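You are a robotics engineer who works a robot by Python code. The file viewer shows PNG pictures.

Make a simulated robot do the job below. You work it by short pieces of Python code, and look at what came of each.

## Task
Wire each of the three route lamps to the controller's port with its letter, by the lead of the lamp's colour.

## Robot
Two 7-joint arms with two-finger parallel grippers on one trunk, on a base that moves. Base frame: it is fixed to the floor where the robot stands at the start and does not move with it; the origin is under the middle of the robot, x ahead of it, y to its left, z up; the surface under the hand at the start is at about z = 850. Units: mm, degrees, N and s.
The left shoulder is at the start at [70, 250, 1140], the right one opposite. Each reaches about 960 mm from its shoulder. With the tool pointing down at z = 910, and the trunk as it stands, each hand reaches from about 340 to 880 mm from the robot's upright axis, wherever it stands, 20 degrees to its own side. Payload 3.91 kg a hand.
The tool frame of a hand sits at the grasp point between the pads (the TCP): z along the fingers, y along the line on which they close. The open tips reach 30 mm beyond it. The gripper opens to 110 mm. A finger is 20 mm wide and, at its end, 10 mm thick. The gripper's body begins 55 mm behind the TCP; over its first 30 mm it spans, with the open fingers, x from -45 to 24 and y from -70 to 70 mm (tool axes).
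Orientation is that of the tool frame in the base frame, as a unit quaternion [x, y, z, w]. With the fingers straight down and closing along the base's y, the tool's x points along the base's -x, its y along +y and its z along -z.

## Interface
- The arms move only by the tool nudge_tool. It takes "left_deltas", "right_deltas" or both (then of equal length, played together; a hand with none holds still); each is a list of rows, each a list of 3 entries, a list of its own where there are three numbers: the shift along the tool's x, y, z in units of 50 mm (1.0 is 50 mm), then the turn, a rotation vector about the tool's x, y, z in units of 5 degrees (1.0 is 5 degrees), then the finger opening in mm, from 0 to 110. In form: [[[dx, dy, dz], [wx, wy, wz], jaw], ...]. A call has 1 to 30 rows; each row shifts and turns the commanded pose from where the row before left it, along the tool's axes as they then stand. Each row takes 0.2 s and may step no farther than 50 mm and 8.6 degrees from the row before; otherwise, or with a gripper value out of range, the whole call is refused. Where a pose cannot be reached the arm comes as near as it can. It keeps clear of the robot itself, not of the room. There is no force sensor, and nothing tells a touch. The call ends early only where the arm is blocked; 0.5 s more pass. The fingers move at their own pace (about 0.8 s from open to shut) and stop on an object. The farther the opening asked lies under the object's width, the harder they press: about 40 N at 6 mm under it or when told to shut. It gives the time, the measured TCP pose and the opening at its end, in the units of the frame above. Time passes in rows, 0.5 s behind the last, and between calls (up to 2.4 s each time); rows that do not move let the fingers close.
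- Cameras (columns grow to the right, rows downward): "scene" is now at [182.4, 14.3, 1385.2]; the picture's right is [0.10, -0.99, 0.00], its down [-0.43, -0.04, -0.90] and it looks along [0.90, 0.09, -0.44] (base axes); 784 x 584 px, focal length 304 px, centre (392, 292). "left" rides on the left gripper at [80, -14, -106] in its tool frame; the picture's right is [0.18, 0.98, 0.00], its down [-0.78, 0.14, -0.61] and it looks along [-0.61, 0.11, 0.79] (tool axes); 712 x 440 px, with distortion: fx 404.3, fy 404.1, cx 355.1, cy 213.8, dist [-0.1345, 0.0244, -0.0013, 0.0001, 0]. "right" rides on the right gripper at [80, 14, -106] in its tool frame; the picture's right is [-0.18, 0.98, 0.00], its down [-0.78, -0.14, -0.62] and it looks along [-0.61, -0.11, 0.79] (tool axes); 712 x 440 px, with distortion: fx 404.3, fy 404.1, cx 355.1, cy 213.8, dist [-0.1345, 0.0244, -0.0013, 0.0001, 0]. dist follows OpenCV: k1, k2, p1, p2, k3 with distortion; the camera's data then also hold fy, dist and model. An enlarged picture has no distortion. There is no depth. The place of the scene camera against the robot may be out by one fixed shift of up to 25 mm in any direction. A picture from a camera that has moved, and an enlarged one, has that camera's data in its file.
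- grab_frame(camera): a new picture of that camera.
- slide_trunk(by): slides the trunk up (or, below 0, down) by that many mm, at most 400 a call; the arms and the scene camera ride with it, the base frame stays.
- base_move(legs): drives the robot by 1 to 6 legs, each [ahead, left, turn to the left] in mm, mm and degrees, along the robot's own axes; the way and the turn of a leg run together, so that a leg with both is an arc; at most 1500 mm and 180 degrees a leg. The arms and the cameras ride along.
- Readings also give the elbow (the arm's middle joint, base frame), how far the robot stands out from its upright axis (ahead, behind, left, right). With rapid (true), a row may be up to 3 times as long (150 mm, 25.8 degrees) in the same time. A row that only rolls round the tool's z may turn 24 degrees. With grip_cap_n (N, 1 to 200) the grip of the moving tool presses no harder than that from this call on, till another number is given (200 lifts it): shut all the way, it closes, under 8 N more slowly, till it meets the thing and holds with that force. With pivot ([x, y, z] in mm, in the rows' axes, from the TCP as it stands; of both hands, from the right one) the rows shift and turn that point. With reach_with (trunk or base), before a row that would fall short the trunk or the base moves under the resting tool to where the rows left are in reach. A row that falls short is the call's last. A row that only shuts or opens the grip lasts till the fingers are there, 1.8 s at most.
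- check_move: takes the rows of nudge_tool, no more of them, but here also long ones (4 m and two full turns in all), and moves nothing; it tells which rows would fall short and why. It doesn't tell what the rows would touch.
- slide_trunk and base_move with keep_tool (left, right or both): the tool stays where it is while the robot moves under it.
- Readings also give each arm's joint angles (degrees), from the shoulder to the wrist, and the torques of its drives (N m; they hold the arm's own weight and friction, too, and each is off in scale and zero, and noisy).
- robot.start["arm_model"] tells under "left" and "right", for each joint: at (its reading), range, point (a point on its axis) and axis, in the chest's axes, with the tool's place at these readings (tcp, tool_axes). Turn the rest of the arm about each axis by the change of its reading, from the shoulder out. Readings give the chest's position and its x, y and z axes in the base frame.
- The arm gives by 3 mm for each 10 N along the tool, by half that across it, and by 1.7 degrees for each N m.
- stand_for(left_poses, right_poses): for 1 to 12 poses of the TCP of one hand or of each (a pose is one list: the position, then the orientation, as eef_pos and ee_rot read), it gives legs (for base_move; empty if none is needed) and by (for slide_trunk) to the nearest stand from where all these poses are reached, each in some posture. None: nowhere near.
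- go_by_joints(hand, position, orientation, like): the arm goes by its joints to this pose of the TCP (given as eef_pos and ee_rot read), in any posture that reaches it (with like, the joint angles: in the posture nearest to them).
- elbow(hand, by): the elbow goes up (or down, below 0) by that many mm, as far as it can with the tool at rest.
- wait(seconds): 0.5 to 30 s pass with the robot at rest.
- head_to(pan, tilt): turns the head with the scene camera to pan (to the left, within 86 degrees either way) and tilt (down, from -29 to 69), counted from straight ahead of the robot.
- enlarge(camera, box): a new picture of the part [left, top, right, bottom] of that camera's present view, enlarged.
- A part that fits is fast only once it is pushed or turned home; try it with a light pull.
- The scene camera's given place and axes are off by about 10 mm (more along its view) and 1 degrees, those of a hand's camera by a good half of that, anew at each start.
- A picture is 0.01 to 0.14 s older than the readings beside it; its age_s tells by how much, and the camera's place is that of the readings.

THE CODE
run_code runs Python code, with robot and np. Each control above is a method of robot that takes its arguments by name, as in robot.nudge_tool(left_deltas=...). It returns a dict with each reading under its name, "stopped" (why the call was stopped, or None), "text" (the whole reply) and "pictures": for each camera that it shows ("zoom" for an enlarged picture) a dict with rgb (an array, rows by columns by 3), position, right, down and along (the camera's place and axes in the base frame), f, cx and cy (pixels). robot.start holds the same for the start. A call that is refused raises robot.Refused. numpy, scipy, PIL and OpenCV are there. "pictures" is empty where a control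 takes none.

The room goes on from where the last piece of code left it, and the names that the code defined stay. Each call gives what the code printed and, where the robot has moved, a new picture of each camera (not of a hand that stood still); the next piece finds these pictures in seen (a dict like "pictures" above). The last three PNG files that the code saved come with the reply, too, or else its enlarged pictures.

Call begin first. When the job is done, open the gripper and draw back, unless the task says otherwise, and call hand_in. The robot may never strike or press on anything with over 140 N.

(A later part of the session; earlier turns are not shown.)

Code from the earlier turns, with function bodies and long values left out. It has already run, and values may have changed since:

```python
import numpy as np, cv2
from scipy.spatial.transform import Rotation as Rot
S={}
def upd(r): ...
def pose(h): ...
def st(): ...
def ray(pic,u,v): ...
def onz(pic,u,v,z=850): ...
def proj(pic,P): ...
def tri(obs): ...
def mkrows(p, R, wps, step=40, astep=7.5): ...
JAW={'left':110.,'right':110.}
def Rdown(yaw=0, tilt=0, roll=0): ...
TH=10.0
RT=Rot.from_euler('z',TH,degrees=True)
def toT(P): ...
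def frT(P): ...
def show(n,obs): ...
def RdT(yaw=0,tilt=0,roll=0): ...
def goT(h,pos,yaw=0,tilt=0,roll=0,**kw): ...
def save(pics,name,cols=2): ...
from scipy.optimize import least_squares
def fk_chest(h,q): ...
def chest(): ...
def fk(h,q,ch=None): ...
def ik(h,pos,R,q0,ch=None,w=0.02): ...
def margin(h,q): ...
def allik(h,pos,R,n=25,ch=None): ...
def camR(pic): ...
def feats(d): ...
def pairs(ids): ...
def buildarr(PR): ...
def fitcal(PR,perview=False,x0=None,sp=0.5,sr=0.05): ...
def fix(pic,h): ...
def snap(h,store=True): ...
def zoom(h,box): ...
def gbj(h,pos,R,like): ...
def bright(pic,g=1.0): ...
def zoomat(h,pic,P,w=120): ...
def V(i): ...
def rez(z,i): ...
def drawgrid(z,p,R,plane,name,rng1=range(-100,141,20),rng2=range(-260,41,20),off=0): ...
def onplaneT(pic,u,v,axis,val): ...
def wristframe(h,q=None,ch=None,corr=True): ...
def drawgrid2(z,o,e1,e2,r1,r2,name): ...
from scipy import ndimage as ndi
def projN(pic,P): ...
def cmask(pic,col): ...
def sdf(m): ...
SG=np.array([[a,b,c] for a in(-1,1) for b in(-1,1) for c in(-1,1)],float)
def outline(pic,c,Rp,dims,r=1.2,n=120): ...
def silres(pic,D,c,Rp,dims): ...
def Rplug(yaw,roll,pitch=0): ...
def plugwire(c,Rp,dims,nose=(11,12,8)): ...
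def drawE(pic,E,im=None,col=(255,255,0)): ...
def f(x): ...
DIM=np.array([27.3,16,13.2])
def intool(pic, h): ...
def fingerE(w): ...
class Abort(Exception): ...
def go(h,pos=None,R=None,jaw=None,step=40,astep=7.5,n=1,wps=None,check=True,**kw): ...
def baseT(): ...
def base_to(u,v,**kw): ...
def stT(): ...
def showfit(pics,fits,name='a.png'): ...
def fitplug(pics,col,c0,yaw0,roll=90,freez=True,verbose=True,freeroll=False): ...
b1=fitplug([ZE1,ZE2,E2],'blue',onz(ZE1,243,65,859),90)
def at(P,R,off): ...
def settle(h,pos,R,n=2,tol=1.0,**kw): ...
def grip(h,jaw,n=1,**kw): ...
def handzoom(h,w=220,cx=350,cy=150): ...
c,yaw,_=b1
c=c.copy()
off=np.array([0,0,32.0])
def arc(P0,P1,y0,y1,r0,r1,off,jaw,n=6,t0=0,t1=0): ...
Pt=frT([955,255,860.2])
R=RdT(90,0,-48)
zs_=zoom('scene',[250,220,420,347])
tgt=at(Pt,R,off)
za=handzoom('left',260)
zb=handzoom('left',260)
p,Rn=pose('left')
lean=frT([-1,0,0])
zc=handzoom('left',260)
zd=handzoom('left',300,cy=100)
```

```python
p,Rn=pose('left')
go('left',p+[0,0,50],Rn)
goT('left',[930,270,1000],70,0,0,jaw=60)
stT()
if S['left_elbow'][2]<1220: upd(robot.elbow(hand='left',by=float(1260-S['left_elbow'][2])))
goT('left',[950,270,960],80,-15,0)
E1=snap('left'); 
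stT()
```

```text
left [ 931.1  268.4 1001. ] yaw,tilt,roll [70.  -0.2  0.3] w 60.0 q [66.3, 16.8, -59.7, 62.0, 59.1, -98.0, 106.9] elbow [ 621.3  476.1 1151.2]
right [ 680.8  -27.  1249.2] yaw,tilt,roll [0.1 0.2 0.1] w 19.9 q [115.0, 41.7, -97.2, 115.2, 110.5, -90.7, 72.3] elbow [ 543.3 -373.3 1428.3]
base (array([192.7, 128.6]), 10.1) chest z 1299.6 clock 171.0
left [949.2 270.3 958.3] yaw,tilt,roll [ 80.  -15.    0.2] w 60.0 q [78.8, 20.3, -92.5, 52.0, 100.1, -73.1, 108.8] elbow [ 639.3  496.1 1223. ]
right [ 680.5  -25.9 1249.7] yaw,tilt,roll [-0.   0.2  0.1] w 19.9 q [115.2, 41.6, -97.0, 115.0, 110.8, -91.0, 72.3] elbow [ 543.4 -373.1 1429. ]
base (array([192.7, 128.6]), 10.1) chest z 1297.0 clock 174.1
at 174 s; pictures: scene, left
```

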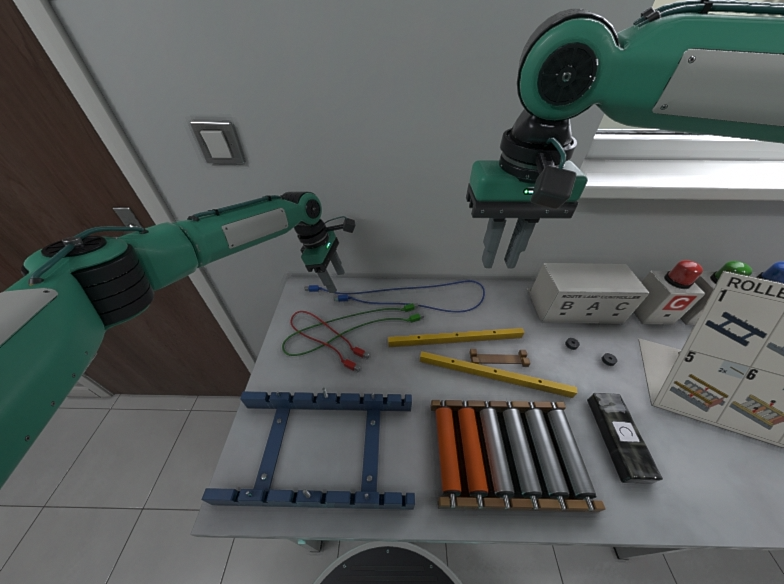

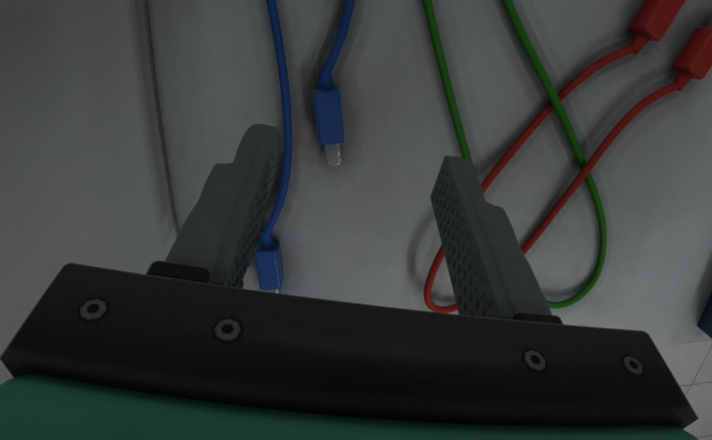

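```python
z=zoomat('left',E1,onz(E1,330,125,859),200)
b1=fitplug([z,E1],'blue',onz(E1,329,117,860)*[1,1,0]+[0,0,859],90,freez=False)
showfit([z],[b1],'b.png')
TA=-20
def Fr(yaw,roll=0,pitch=0): return Rot.from_euler('ZYX',[yaw+TH,-pitch,roll],degrees=True)
FLIP=Rot.from_quat([0,1,0,0])
def toolR(F,tilt): return F*Rot.from_euler('y',-tilt,degrees=True)*FLIP
def poseA(c,F,xa=1.0,za=0.5,tilt=TA):
    R=toolR(F,tilt); return at(c+F.apply([xa,0,za]),R,[10,0,30]),R
def poseB(c,F,tilt,back=0,xb=-11.0,dz=24.5):
    R=toolR(F,tilt); return at(c+F.apply([xb,0,0]),R,[0,0,dz+back]),R
HO=frT([880,170,1100])
pA,RA=poseA(HO,Fr(0,-45))
goT('left',[880,250,1100],40,-15,0)
go('left',pA,RA,jaw=13)
stT()
pB,RB=poseB(HO,Fr(0,45),12,back=70)
go('right',pB,RB,jaw=30)
stT()
pB,RB=poseB(HO,Fr(0,45),12,back=0)
print(robot.check_move(right_deltas=mkrows(*pose('right'),[(pB,RB,30)],step=10))['text'])
```

```text
blue [961.  257.4 859. ] yaw 95.0 droll,pitch [0. 0.] med 0.56
left [ 898.7  186.7 1117.7] yaw,tilt,roll [  0.1 -20.2 -45.2] w 12.5 q [77.3, 19.9, -71.0, 55.0, 120.0, -89.3, 25.8] elbow [ 639.6  494.5 1223.3]
right [ 681.2  -27.  1249.8] yaw,tilt,roll [0.1 0.2 0.1] w 19.9 q [114.9, 41.7, -97.0, 115.2, 110.5, -90.8, 72.4] elbow [ 545.7 -374.9 1428.8]
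base (array([192.7, 128.6]), 10.1) chest z 1299.2 clock 178.0
left [ 899.2  187.8 1115.5] yaw,tilt,roll [  0.2 -20.3 -44.9] w 12.5 q [77.3, 19.9, -71.1, 55.1, 119.9, -89.2, 25.9] elbow [ 639.6  494.5 1223.3]
right [ 850.   104.6 1164.7] yaw,tilt,roll [ 0.1 11.8 44.8] w 30.2 q [89.0, 35.1, -88.6, 94.9, 102.9, -46.4, 59.0] elbow [ 600.9 -336.  1294. ]
base (array([192.7, 128.6]), 10.0) chest z 1301.4 clock 179.8
every row is in reach
at 180 s; pictures: scene, right, left, b.png
```

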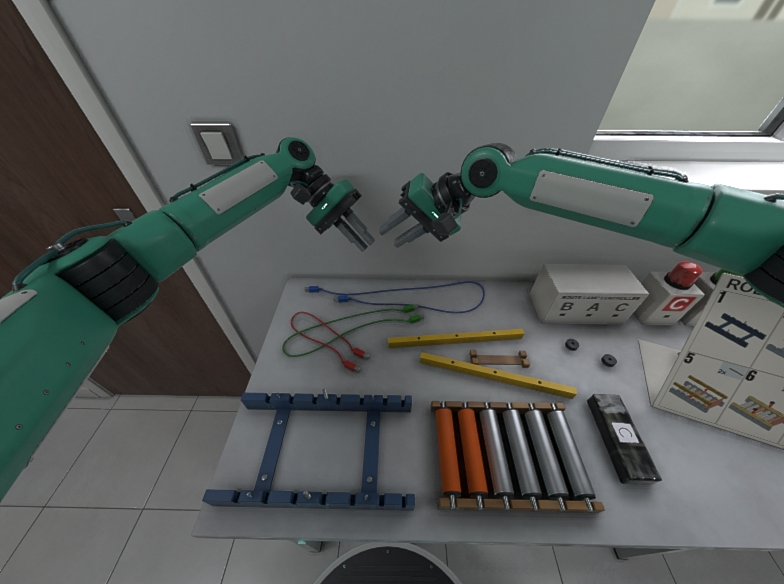

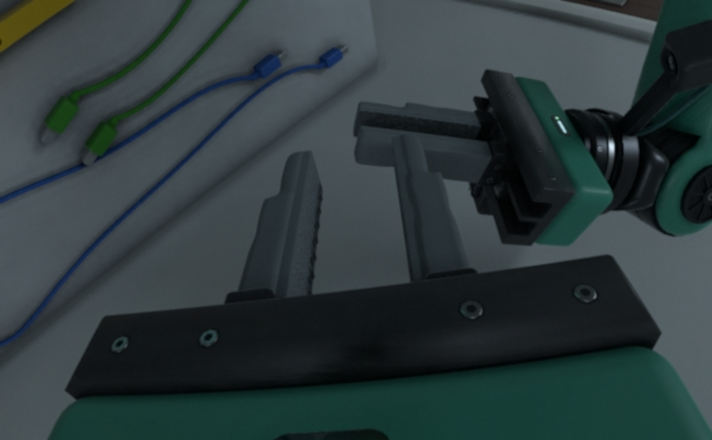

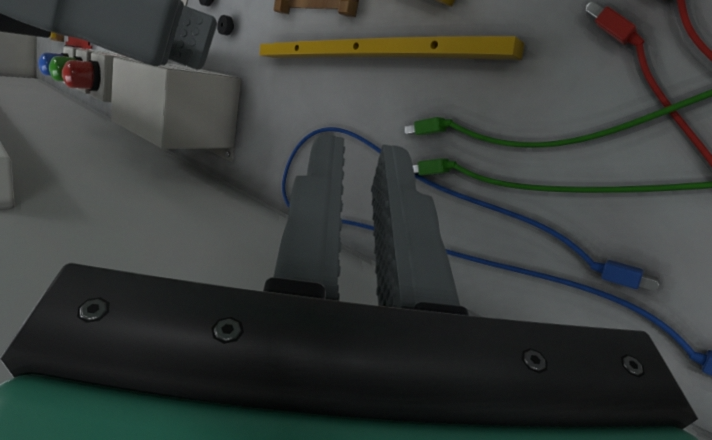

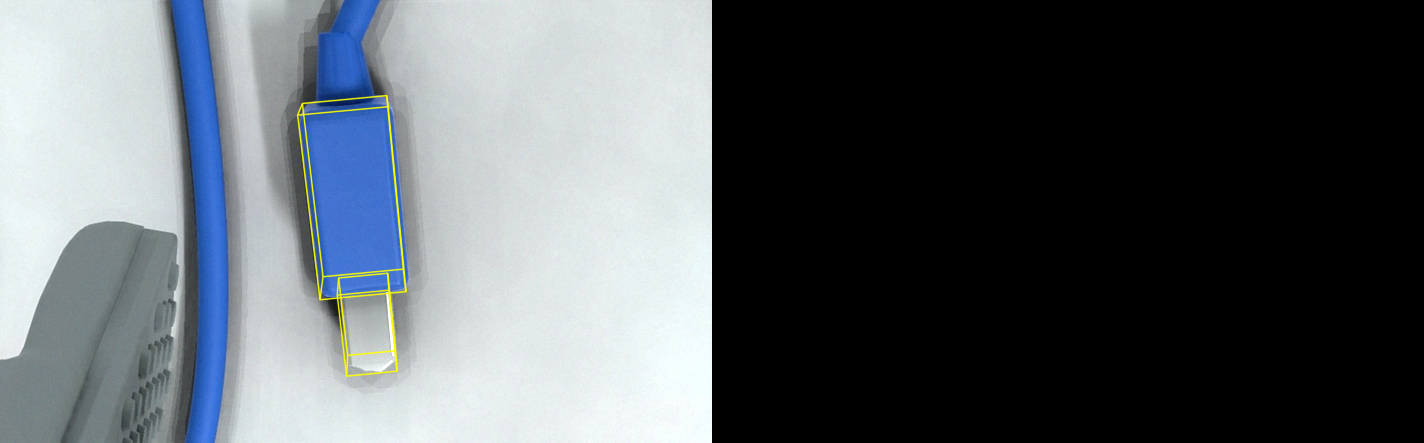

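```python
pB,RB=poseB(HO,Fr(0,45),12,back=22)
settle('right',pB,RB,step=12)
upd(robot.wait(seconds=.5))
z1=handzoom('right',300,355,170); z2=handzoom('left',300,355,130)
def boxE(p,R,lo,hi):
    lo=np.array(lo,float);hi=np.array(hi,float)
    P=R.apply(SG*(hi-lo)/2+(hi+lo)/2)+p
    return [(P[i],P[j]) for i in range(8) for j in range(i) if abs(SG[i]-SG[j]).sum()==2]
def fingersW(h):
    p,R=pose(h); w=S[h+'_width']
    return boxE(p,R,[-10,w/2,0],[10,w/2+10,30])+boxE(p,R,[-10,-w/2-10,0],[10,-w/2,30])
save([drawE(z1,fingersW('left'),np.ascontiguousarray(bright(z1,.6))),drawE(z2,fingersW('right'),np.ascontiguousarray(bright(z2,.6)))],'a.png')
stT()
```

```text
left [ 898.8  187.8 1116.7] yaw,tilt,roll [  0.2 -20.3 -44.9] w 12.5 q [77.4, 19.9, -71.0, 55.1, 119.9, -89.3, 26.0] elbow [ 639.6  494.5 1223.3]
right [ 859.2  138.4 1131.8] yaw,tilt,roll [-0.2 11.9 45.1] w 30.2 q [87.2, 30.3, -90.9, 91.3, 100.4, -42.6, 60.1] elbow [ 616.1 -307.5 1281.1]
base (array([192.7, 128.6]), 10.1) chest z 1298.7 clock 181.8
at 182 s; pictures: scene, right, a.png
```

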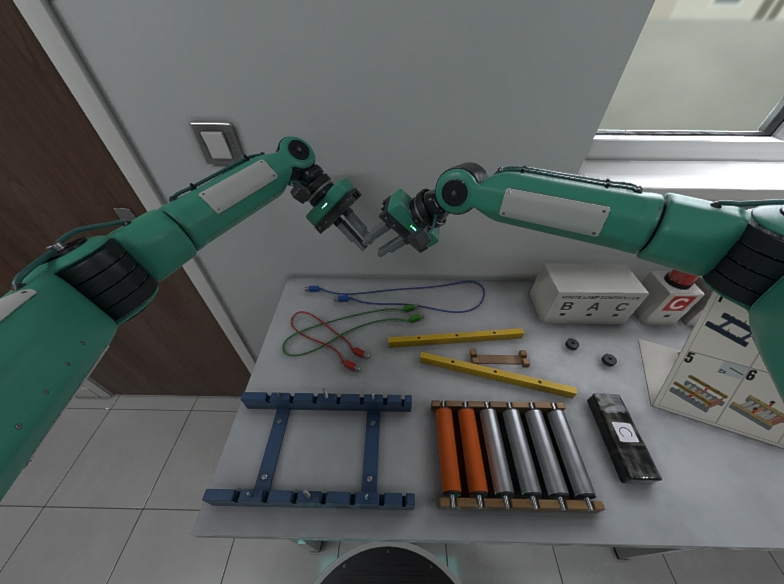

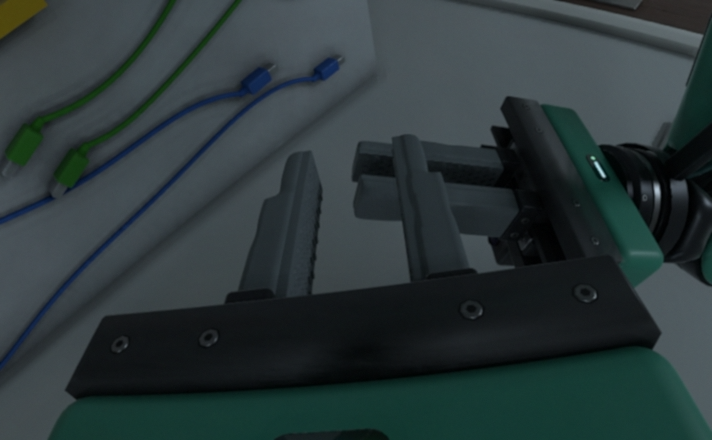

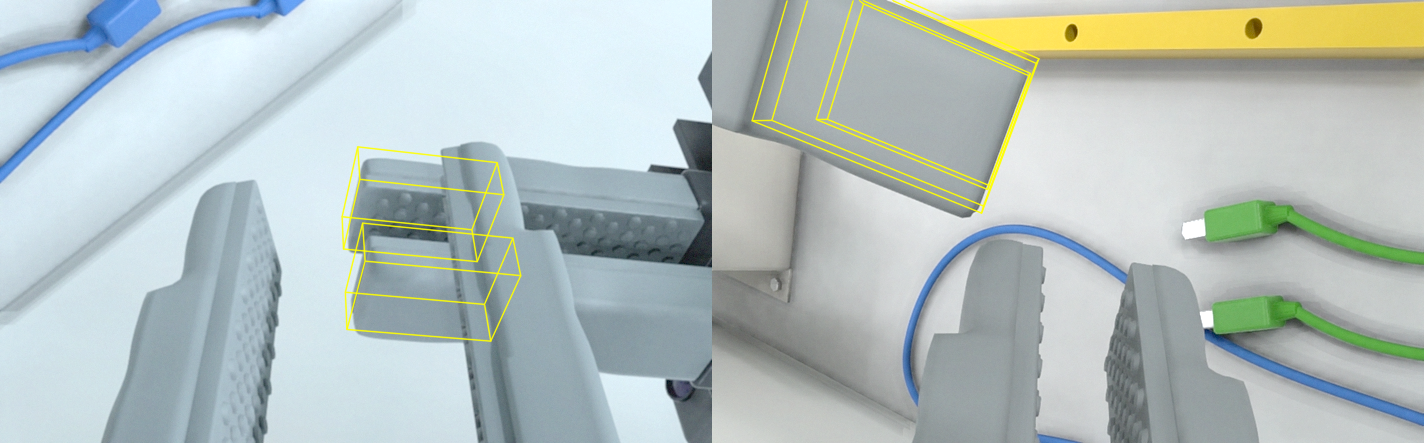

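```python
pB,RB=poseB(HO,Fr(0,45),12,back=120); go('right',pB,RB,step=25)
goT('left',[900,250,1060],45,-20,0,jaw=28)
def hoverfit(col,c,yaw,h=30,roll=0,jaw=28,xa=1.0):
    p,R=poseA(c,Fr(yaw,roll),xa)
    go('left',p+[0,0,h+30],R,jaw=jaw); go('left',p+[0,0,h],R,step=15)
    pic=snap('left',False); z=zoomat('left',pic,c,200)
    f=fitplug([z],col,c,yaw,freez=False); return f,z
b1,z=hoverfit('blue',b1[0],b1[1])
c,yaw,_=b1
p,R=poseA(c,Fr(yaw))
print(settle('left',p,R,step=10))
pic=snap('left',False); za=handzoom('left',220,350,120)
f=fitplug([za],'blue',c,yaw,freez=False)
showfit([z,za],[f]); stT()
```

```text
blue [960.  258.6 859. ] yaw 95.2 droll,pitch [0. 0.] med 0.17
[ 1.2 -1.   1.5]
blue [959.9 258.2 859. ] yaw 95.3 droll,pitch [0. 0.] med 0.15
left [959.  278.1 885.7] yaw,tilt,roll [ 95.4 -19.6   0. ] w 28.1 q [71.7, 19.9, -89.6, 47.2, 99.0, -63.6, 117.5] elbow [ 627.5  493.9 1172.9]
right [ 837.9   69.5 1199.6] yaw,tilt,roll [-0.2 11.9 45.1] w 30.2 q [91.9, 40.0, -86.4, 98.0, 106.2, -49.9, 58.4] elbow [ 579.6 -363.7 1304.4]
base (array([192.8, 128.6]), 10.0) chest z 1292.3 clock 191.5
at 192 s; pictures: scene, right, left, a.png
```

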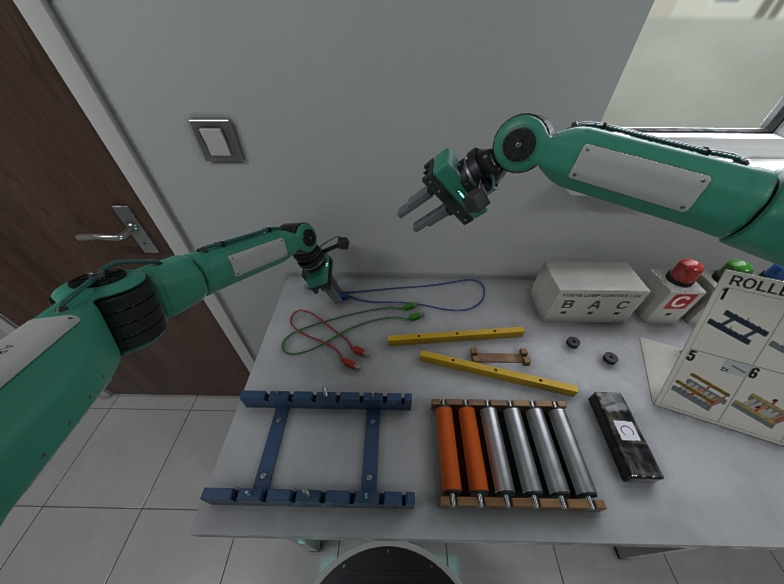

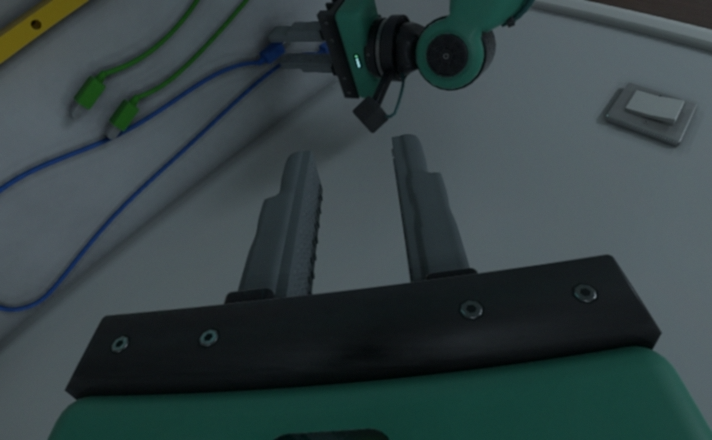

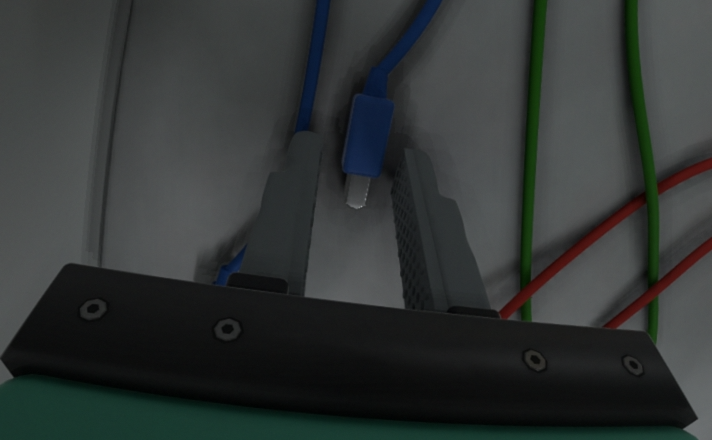

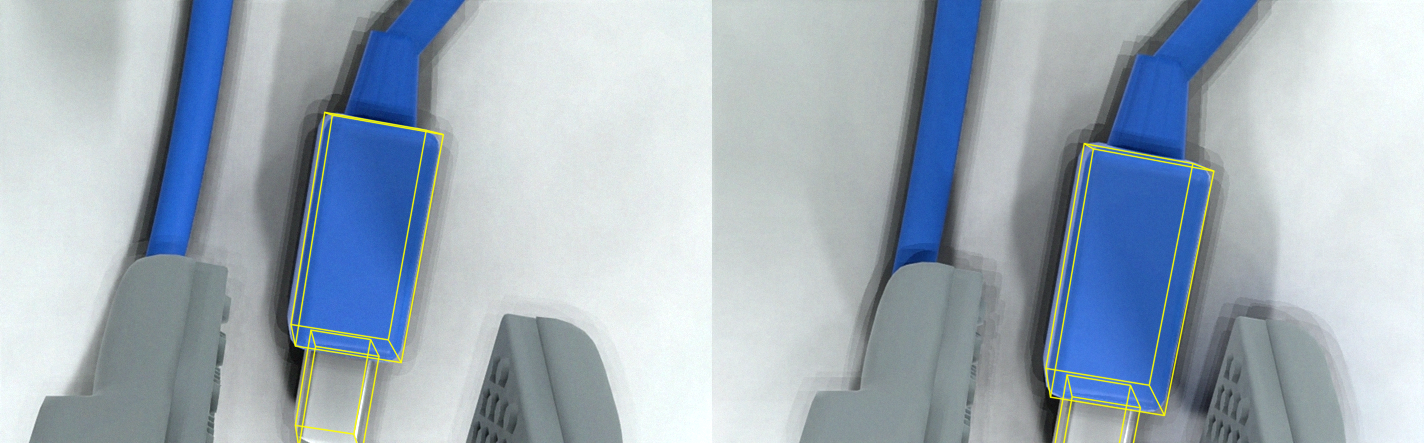

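```python
def fit_inhand(h,z,col,c0,tilt0,wide,free=(0,1,2,3),verbose=True,maskfing=True):
    # plug pose in the tool frame; wide=True: the wide side lies along the closing axis
    zt=intool(z,h); D=sdf(cmask(z,col))
    def Rp(t):
        F=(Rot.from_euler('y',-t,degrees=True)*FLIP).inv()
        return (F*Rot.from_euler('x',0 if wide else 90,degrees=True)).as_matrix()
    fr=np.zeros(4); fr[list(free)]=1
    def f(x):
        x=x*fr
        return np.r_[silres(zt,D,c0+x[:3],Rp(tilt0+4*x[3]),DIM),x[0]*0.05,x[1]*.3,x[2]*.3,x[3]*.3]
    x=np.ones(4)*.1
    for fs in(1,.3): x=least_squares(f,x,loss='cauchy',f_scale=fs,bounds=(-8,8)).x
    x=x*fr
    if verbose: print('in hand',h,c0+x[:3],'tilt',round(tilt0+4*x[3],1),'med',round(np.median(abs(f(x))),2))
    return c0+x[:3],tilt0+4*x[3],Rp(tilt0+4*x[3]),zt
print(grip('left',0,2))
p,Rn=pose('left'); cA=Rn.inv().apply(f[0]-p); print('expected',cA)
go('left',p+[0,0,30],R,step=12)
upd(robot.wait(seconds=.5)); za=handzoom('left',220,360,140)
cA[1]=0
cA,tA,RpA,zt=fit_inhand('left',za,'blue',cA,TA,False,free=(0,1))
save([drawE(zt,plugwire(cA,RpA,DIM,(13,12,8)))],'a.png'); stT()
```

```text
13.0
expected [10.7  0.6 32.5]
in hand left [10.5  0.5 32.5] tilt -20.0 med 0.32
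left [956.8 278.7 913.2] yaw,tilt,roll [ 95.4 -20.1   0.5] w 12.9 q [73.9, 21.5, -90.1, 50.4, 100.2, -65.3, 119.4] elbow [ 628.2  506.3 1190. ]
right [ 838.    69.7 1199.6] yaw,tilt,roll [-0.2 11.9 45.1] w 30.2 q [91.8, 40.0, -86.4, 98.0, 106.1, -49.8, 58.5] elbow [ 581.4 -365.3 1306.3]
base (array([192.7, 128.6]), 10.0) chest z 1292.3 clock 193.8
at 194 s; pictures: scene, left, a.png
```

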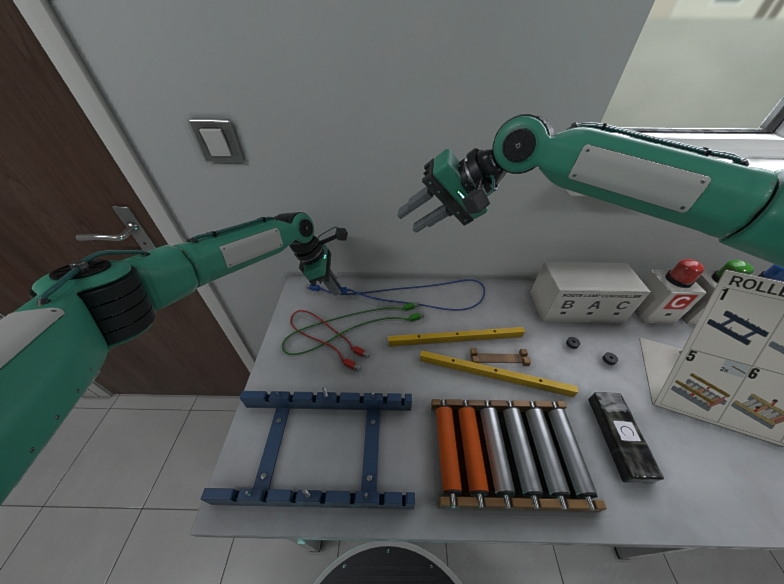

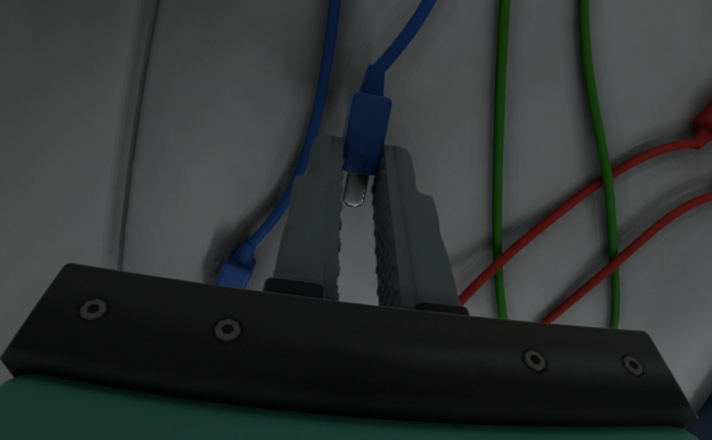

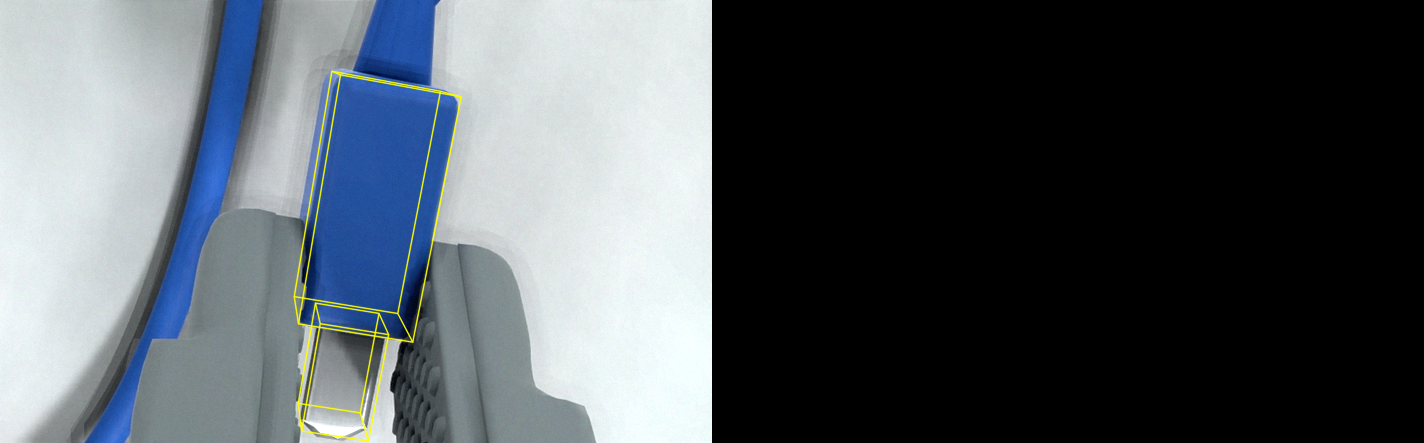

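```python
def plugW(h,c,Rp):
    p,R=pose(h); return p+R.apply(c),R.as_matrix()@Rp
p,Rn=pose('left')
goT('left',[940,250,1030],70,-20,0,step=25)
RA=toolR(Fr(0,-45),TA); pA=at(HO,RA,cA)
go('left',pA,RA,step=25,astep=6)
pB,RB=poseB(HO,Fr(0,45),12,back=40); go('right',pB,RB,step=25,jaw=32)
picR=snap('right',False); zr=zoomat('right',picR,HO,170); zl=handzoom('left',220,360,140)
cw,Rw=plugW('left',cA,RpA); print(toT(cw))
E=plugwire(cw,Rw,DIM,(13,12,8))
save([drawE(zr,E),drawE(zl,E),bright(zr,.7),bright(zl,.7)],'a.png'); stT()
```

```text
[ 879.   170.9 1099. ]
left [ 899.9  189.6 1118.5] yaw,tilt,roll [ -0.2 -19.8 -45. ] w 12.9 q [77.5, 19.7, -69.4, 54.7, 118.9, -90.4, 26.3] elbow [ 637.6  492.6 1217.7]
right [ 857.   126.6 1146.2] yaw,tilt,roll [ 0.  12.2 44.7] w 32.0 q [87.9, 32.0, -88.7, 92.6, 100.6, -45.5, 60.3] elbow [ 609.2 -314.5 1280.7]
base (array([192.7, 128.6]), 10.1) chest z 1290.9 clock 200.6
at 201 s; pictures: scene, right, left, a.png
```

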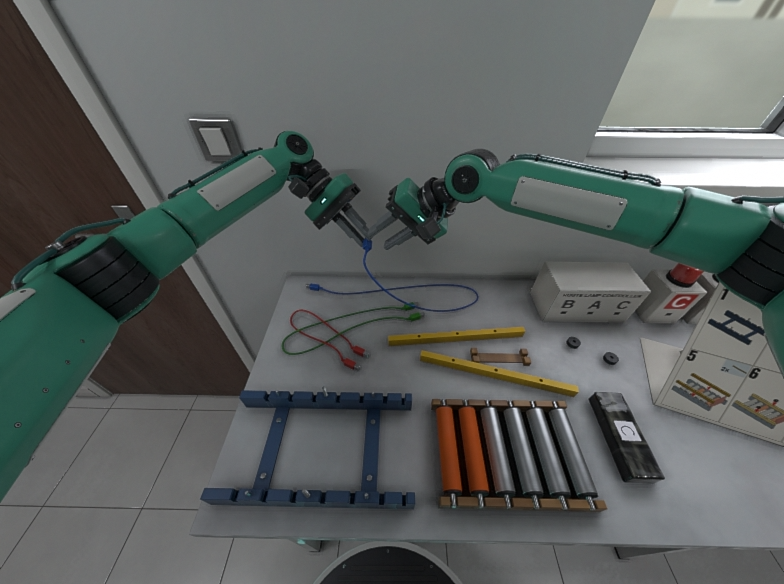

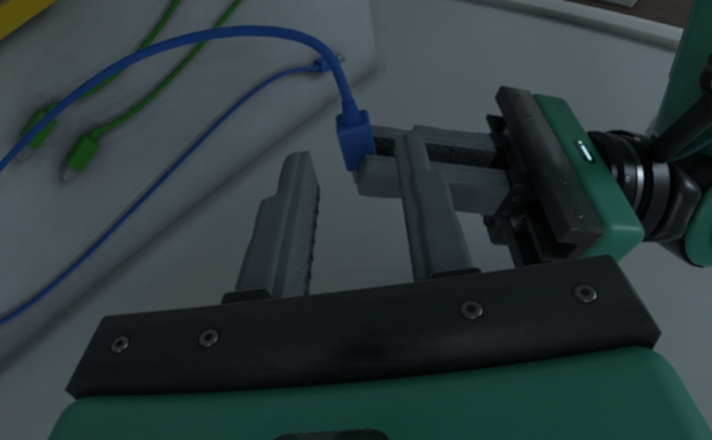

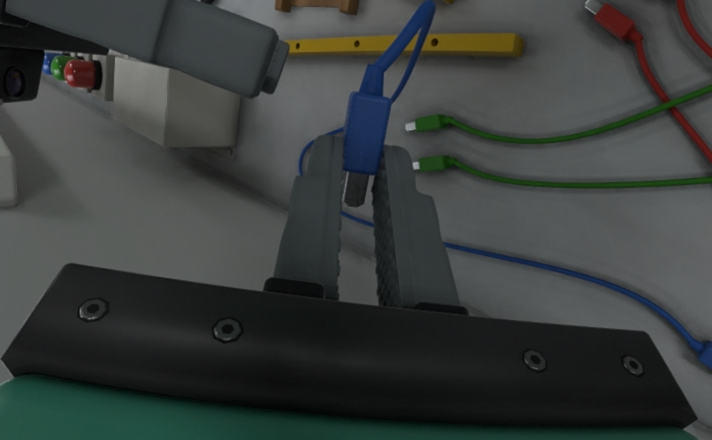

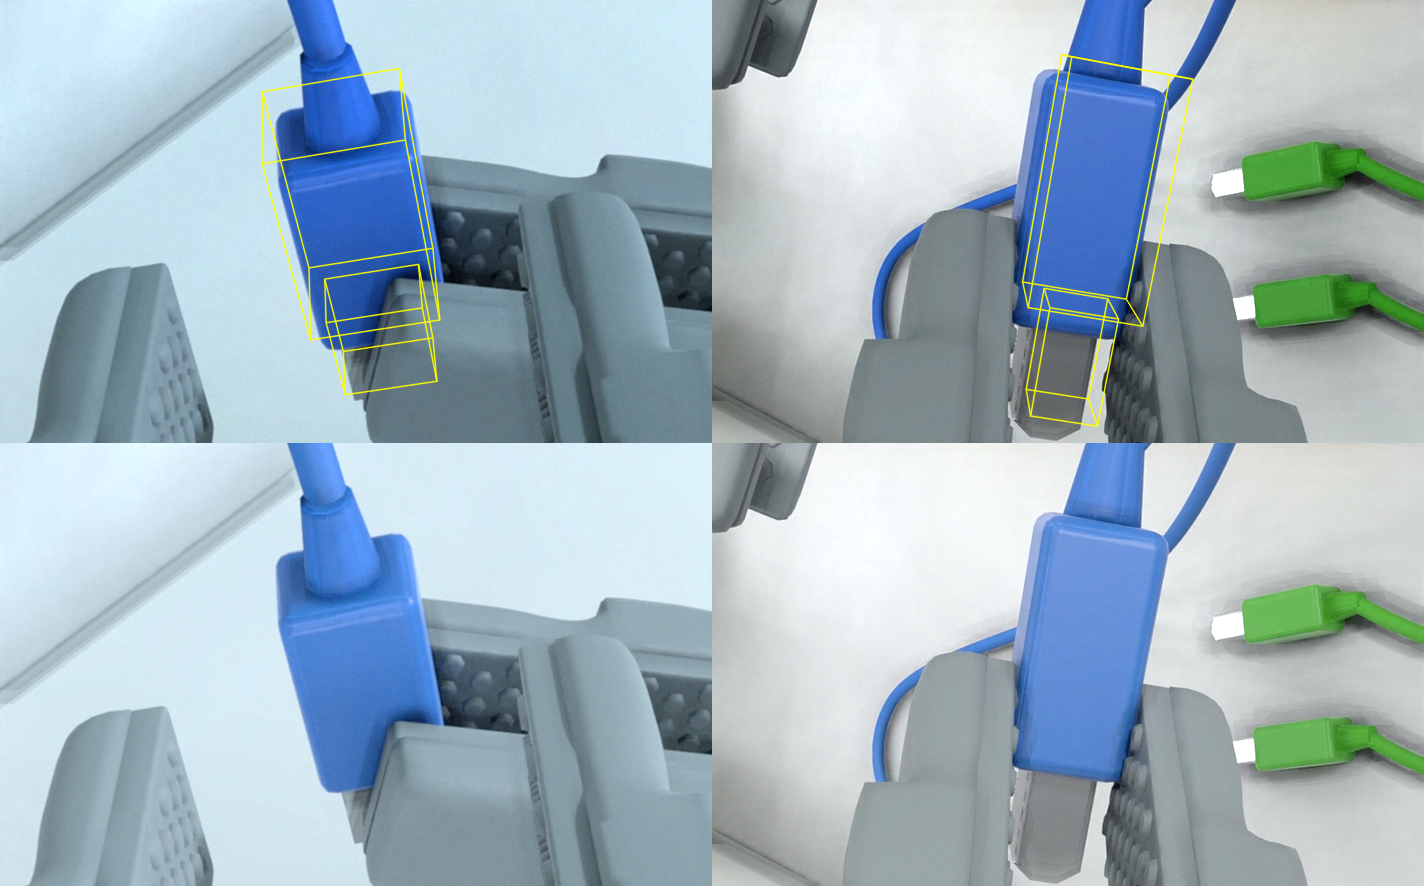

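```python
def toolFromPic(z,h):
    # tool pose consistent with a corrected picture
    t=intool(z,h); R=camR(z)@camR(t).T
    return z['position']-R@t['position'],Rot.from_matrix(R)
def fit6(pics,col,c0,Rp0,wrot=0.1,verbose=True):
    Ds=[sdf(cmask(z,col)) for z in pics]
    def un(x): return c0+x[:3],Rp0@Rot.from_rotvec(np.radians(x[3:]*4)).as_matrix()
    def f(x):
        c,Rp=un(x); return np.r_[np.concatenate([silres(z,D,c,Rp,DIM) for z,D in zip(pics,Ds)]),x[:3]*.03,x[3:]*wrot]
    x=np.ones(6)*.05
    for fs in(1.5,.6,.25): x=least_squares(f,x,loss='cauchy',f_scale=fs,bounds=(-8,8)).x
    if verbose: print('fit6 d',x[:3],'rot',x[3:]*4,'med',round(np.median(abs(f(x))),2))
    return un(x)
for h,z in(('left',zl),('right',zr)):
    p,R=toolFromPic(z,h); print(h,p-pose(h)[0],np.degrees((R.inv()*pose(h)[1]).as_rotvec()))
pl,Rl=toolFromPic(zl,'left')
cw,Rw=fit6([zr,zl],'blue',pl+Rl.apply(cA),Rl.as_matrix()@RpA)
print('in left',Rl.inv().apply(cw-pl))
E=plugwire(cw,Rw,DIM,(13,12,8))
save([drawE(zr,E),drawE(zl,E)],'a.png')
print((RT.inv()*Rot.from_matrix(Rw)).as_euler('ZYX',degrees=True))
```

```text
left [ 2.4 -0.9  1. ] [-0.2 -0.   0. ]
right [-0.5  0.7  0.5] [ 0.1 -0.1  0.1]
fit6 d [-0.5  0.7  1.2] rot [-1.5  1.9  0.3] med 0.24
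in left [11.2  0.3 31.4]
[ 1.4  1.  43.4]
at 201 s; pictures: a.png
```

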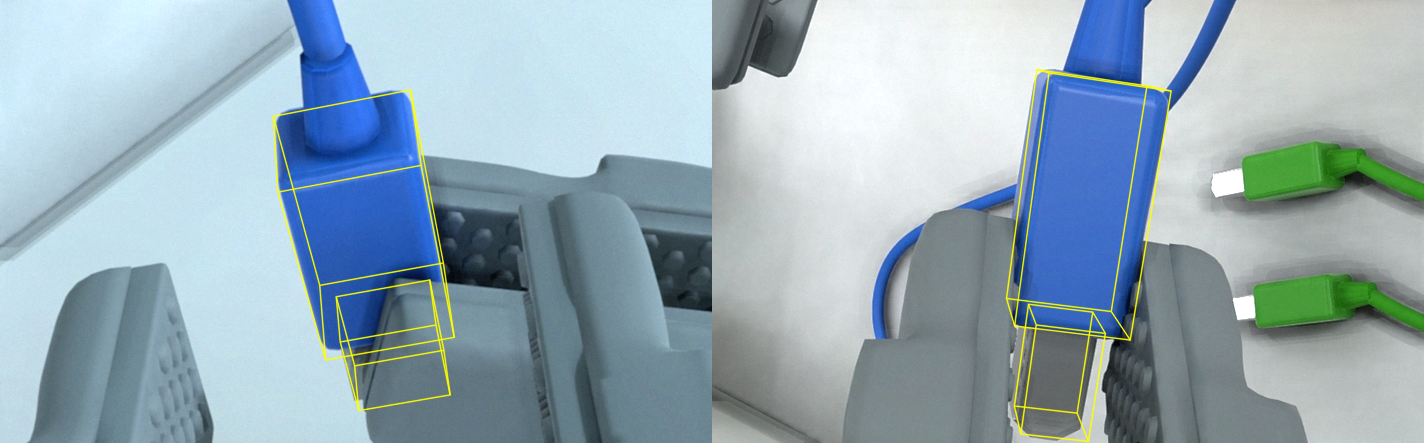

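```python
def sync(h,wait=True):
    if wait: upd(robot.wait(seconds=0.5))
    pic=fix(robot.grab_frame(camera=h)['pictures'][h],h)
    p,R=toolFromPic(pic,h); S[h+'_eef_pos']=p.tolist(); S[h+'_ee_rot']=R.as_quat().tolist()
    return pic
def settle(h,pos,R,n=2,tol=0.8,**kw):
    sync(h,False); go(h,pos,R,**kw)
    for i in range(n):
        sync(h); p,Rn=pose(h)
        if np.linalg.norm(p-pos)<tol and np.degrees((Rn.inv()*R).magnitude())<0.3: break
        if i<n-1: go(h,pos,R,check=False)
    return pose(h)[0]-pos
TB=12
pB,RB=poseB(cw,Fr(0,45),TB,back=14); print(settle('right',pB,RB,step=12,jaw=30))
def stereo(col,cw,Rw,name='a.png'):
    picR=sync('right'); zr=zoomat('right',picR,cw,170); zl=handzoom('left',220,360,140)
    cw,Rw=fit6([zr,zl],col,cw,Rw,wrot=1.0)
    pr,Rr=toolFromPic(zr,'right'); pl,Rl=toolFromPic(zl,'left')
    print('in right',Rr.inv().apply(cw-pr),'in left',Rl.inv().apply(cw-pl))
    E=plugwire(cw,Rw,DIM,(13,12,8))
    save([drawE(zr,E,np.ascontiguousarray(bright(zr,.7))),drawE(zl,E,np.ascontiguousarray(bright(zl,.7)))],name)
    return cw,Rw
Rw=Rl.as_matrix()@RpA
cw,Rw=stereo('blue',cw,Rw,'b.png')
pB,RB=poseB(cw,Fr(0,45),TB,back=0); print(settle('right',pB,RB,step=5,jaw=30), 'want',RB.inv().apply(cw-pB))
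cw,Rw=stereo('blue',cw,Rw)
```

```text
[ 0.1 -0.2  0.7]
fit6 d [-0.  -0.4 -0.3] rot [-1.5  2.5  0. ] med 0.27
in right [-10.6  -0.6  41.3] in left [10.9  0.4 31.9]
[0.3 0.6 0.1] want [-10.8  -0.   26.8]
fit6 d [-1.6 -0.1  0.3] rot [ 1.4 -1.3 -0.1] med 0.41
in right [-8.8  0.1 26.1] in left [12.6  0.4 32.1]
at 206 s; pictures: scene, right, b.png, a.png
```

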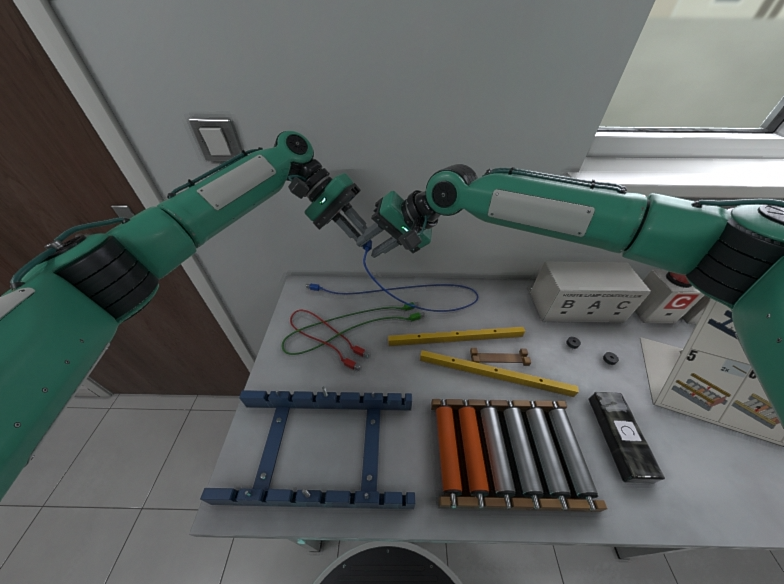

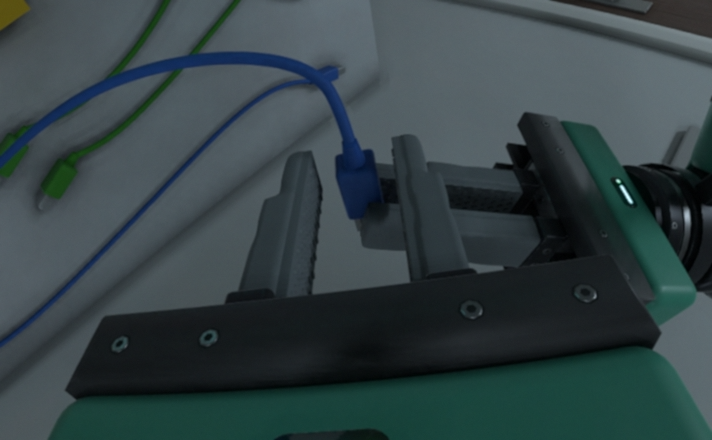

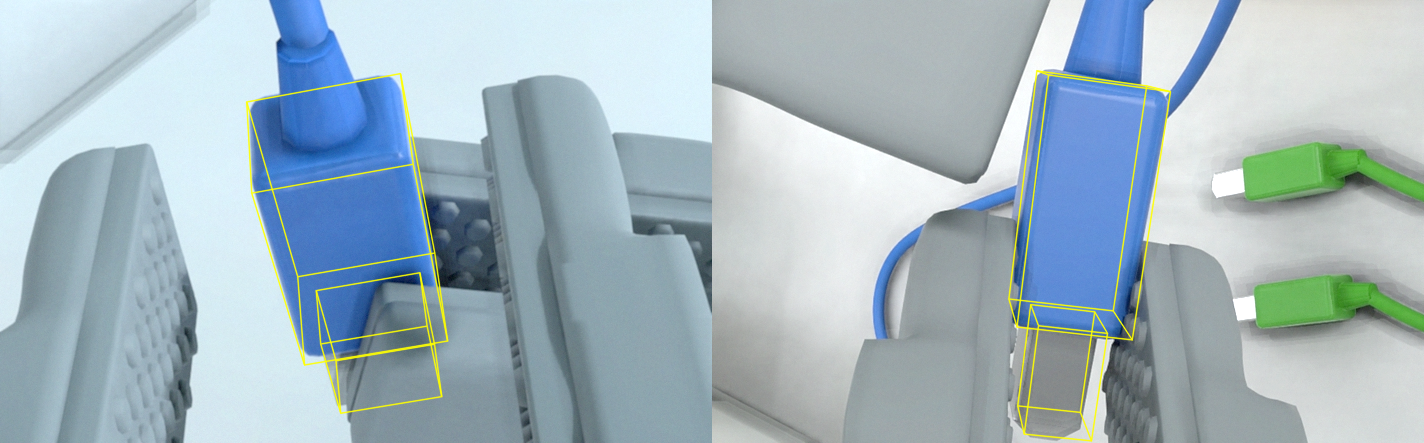

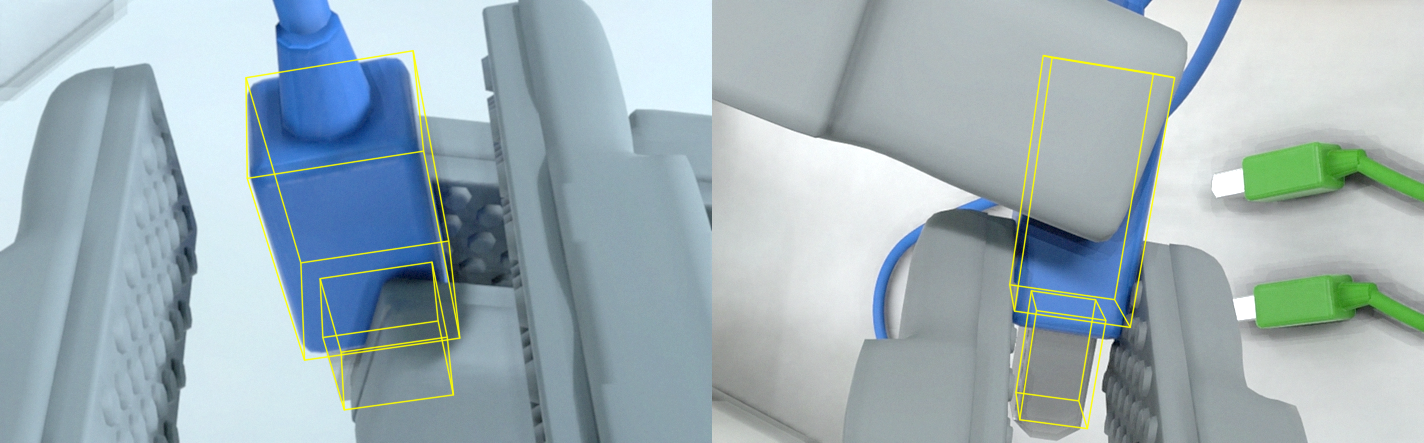

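```python
print(grip('right',0,3,grip_cap_n=15))
print(grip('left',30,2))
print(grip('right',0,3,grip_cap_n=200))
sync('left'); p,R=pose('left')
go('left',p+R.apply([-6,0,-25]),R,step=10)
pl_=sync('left'); sync('right'); pr,Rr=pose('right')
cB=np.array([-10.8,0,26.8]); 
RpB=(Rot.from_euler('y',-TB,degrees=True)*FLIP).inv().as_matrix()
cw=pr+Rr.apply(cB); Rw=Rr.as_matrix()@RpB
zl=zoomat('left',pl_,cw,170); zr=handzoom('right',170,355,195)
E=plugwire(cw,Rw,DIM,(13,12,8))
save([drawE(zr,E,np.ascontiguousarray(bright(zr,.7))),drawE(zl,E,np.ascontiguousarray(bright(zl,.7)))],'a.png'); stT()
```

```text
15.4
29.8
14.9
left [ 915.5  205.4 1133.9] yaw,tilt,roll [ -0. -20. -45.] w 29.8 q [79.5, 18.9, -69.2, 50.1, 119.5, -93.4, 24.3] elbow [ 640.8  491.1 1227.5]
right [ 866.8  153.7 1118.2] yaw,tilt,roll [ 0.1 12.3 45. ] w 14.9 q [86.5, 28.2, -90.9, 89.4, 99.4, -42.3, 60.4] elbow [ 621.4 -293.  1269.9]
base (array([192.7, 128.6]), 10.0) chest z 1290.9 clock 212.2
at 212 s; pictures: scene, right, left, a.png
```

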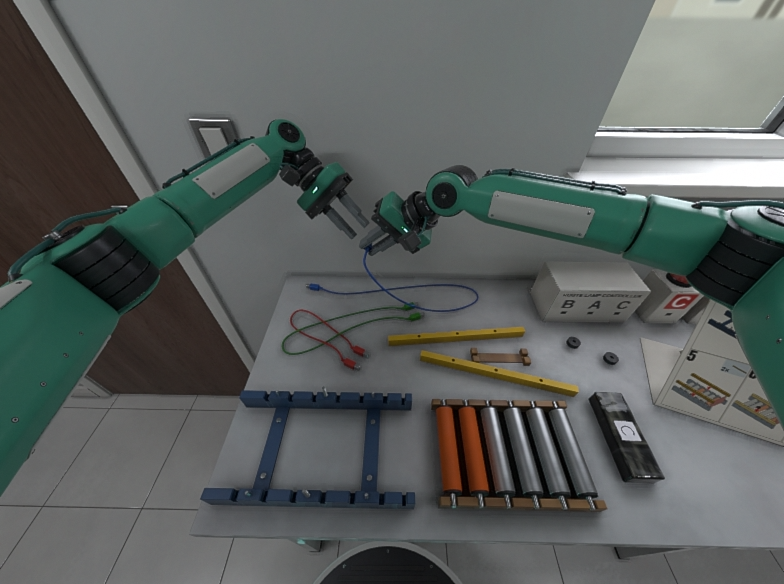

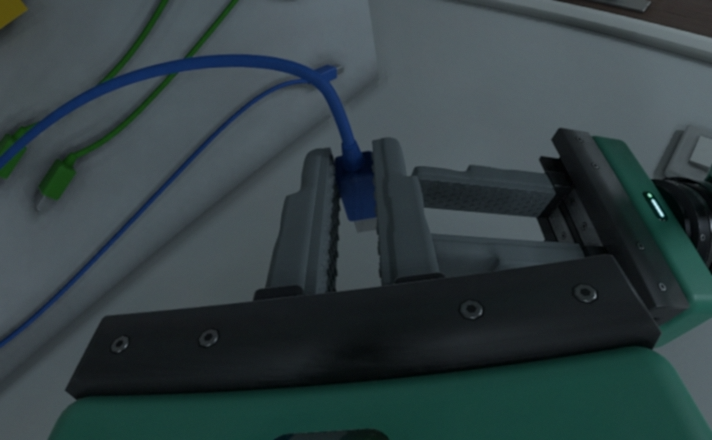

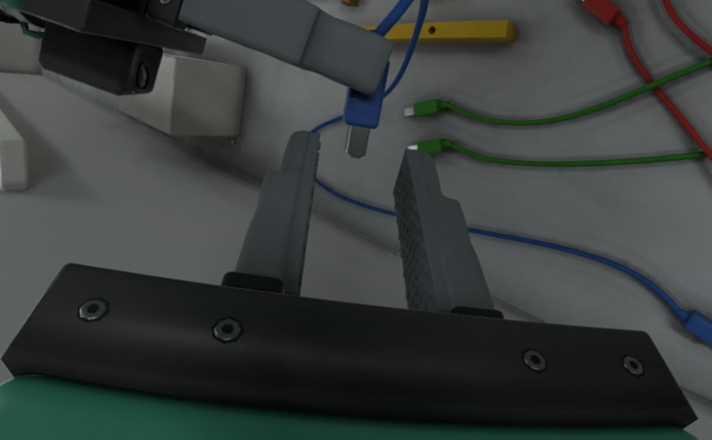

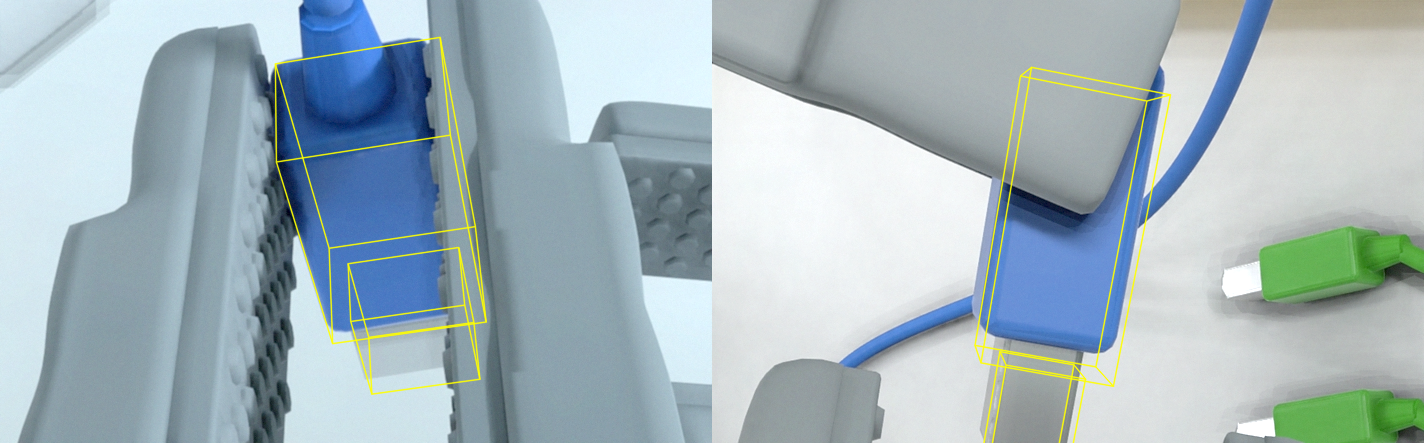

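```python
def hullmask(pic,P,dil=6):
    uv=projN(pic,P); m=np.zeros(pic['rgb'].shape[:2],np.uint8)
    cv2.fillConvexPoly(m,cv2.convexHull(np.clip(uv,-3000,3000).astype(np.int32)),1)
    return cv2.dilate(m,np.ones((2*dil+1,2*dil+1),np.uint8))>0
def boxP(p,R,lo,hi):
    lo=np.array(lo,float);hi=np.array(hi,float); return R.apply(SG*(hi-lo)/2+(hi+lo)/2)+p
def silres2(pic,D,M,c,Rp,keep=None):
    uv=outline(pic,c,Rp,DIM,r=1.4)
    r=ndi.map_coordinates(D,[uv[:,1]-.5,uv[:,0]-.5],order=1,mode='nearest')
    w=ndi.map_coordinates(M,[uv[:,1]-.5,uv[:,0]-.5],order=1,mode='constant',cval=0)
    return w*r*((c-pic['position'])@pic['along'])/pic['f']
def measureB(col,zr,zls,c0,t0,name='a.png'):
    pr,Rr=toolFromPic(zr,'right'); w=S['right_width']
    def Rp(t): return Rr.as_matrix()@(Rot.from_euler('y',-t,degrees=True)*FLIP).inv().as_matrix()
    fin=boxP(pr,Rr,[-10.5,w/2-.5,-30],[10.5,w/2+12,30])
    cw=pr+Rr.apply(c0)
    rel=boxP(cw,Rot.from_matrix(Rp(t0)),[-45,-4,-4],[-13,4,4])
    pics=[zr]+zls; Ds=[sdf(cmask(z,col)) for z in pics]
    Ms=[ndi.gaussian_filter((~(hullmask(z,fin)|hullmask(z,rel))).astype(float),2) for z in pics]
    def f(x):
        c=pr+Rr.apply(c0+x[:3])
        return np.r_[np.concatenate([silres2(z,D,M,c,Rp(t0+4*x[3])) for z,D,M in zip(pics,Ds,Ms)]),x*[.02,.3,.02,.3]]
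    x=np.ones(4)*.05
    for fs in(1.5,.6,.3): x=least_squares(f,x,loss='cauchy',f_scale=fs,bounds=(-6,6)).x
    c=c0+x[:3]; t=t0+4*x[3]; r=f(x)
    print('plug in right',c,'tilt',round(t,1),'med',round(np.median(abs(r[r!=0])),2))
    E=plugwire(pr+Rr.apply(c),Rp(t),DIM,(13,12,8))
    save([drawE(z,E,np.ascontiguousarray(bright(z,.7))) for z in pics],name)
    return c,t
sync('left'); p,R=pose('left'); go('left',p+R.apply([10,0,-5]),R,jaw=50)
pl_=sync('left'); sync('right',False); pr,Rr=pose('right')
zl2=zoomat('left',pl_,pr+Rr.apply([-14,0,27]),170); zr=handzoom('right',170,355,195)
cB,tB=measureB('blue',zr,[zl2,zl],np.array([-9,0,26.8]),TB)
```

```text
plug in right [-8.7 -0.2 25.6] tilt 13.7 med 0.18
at 214 s; pictures: scene, left, a.png
```

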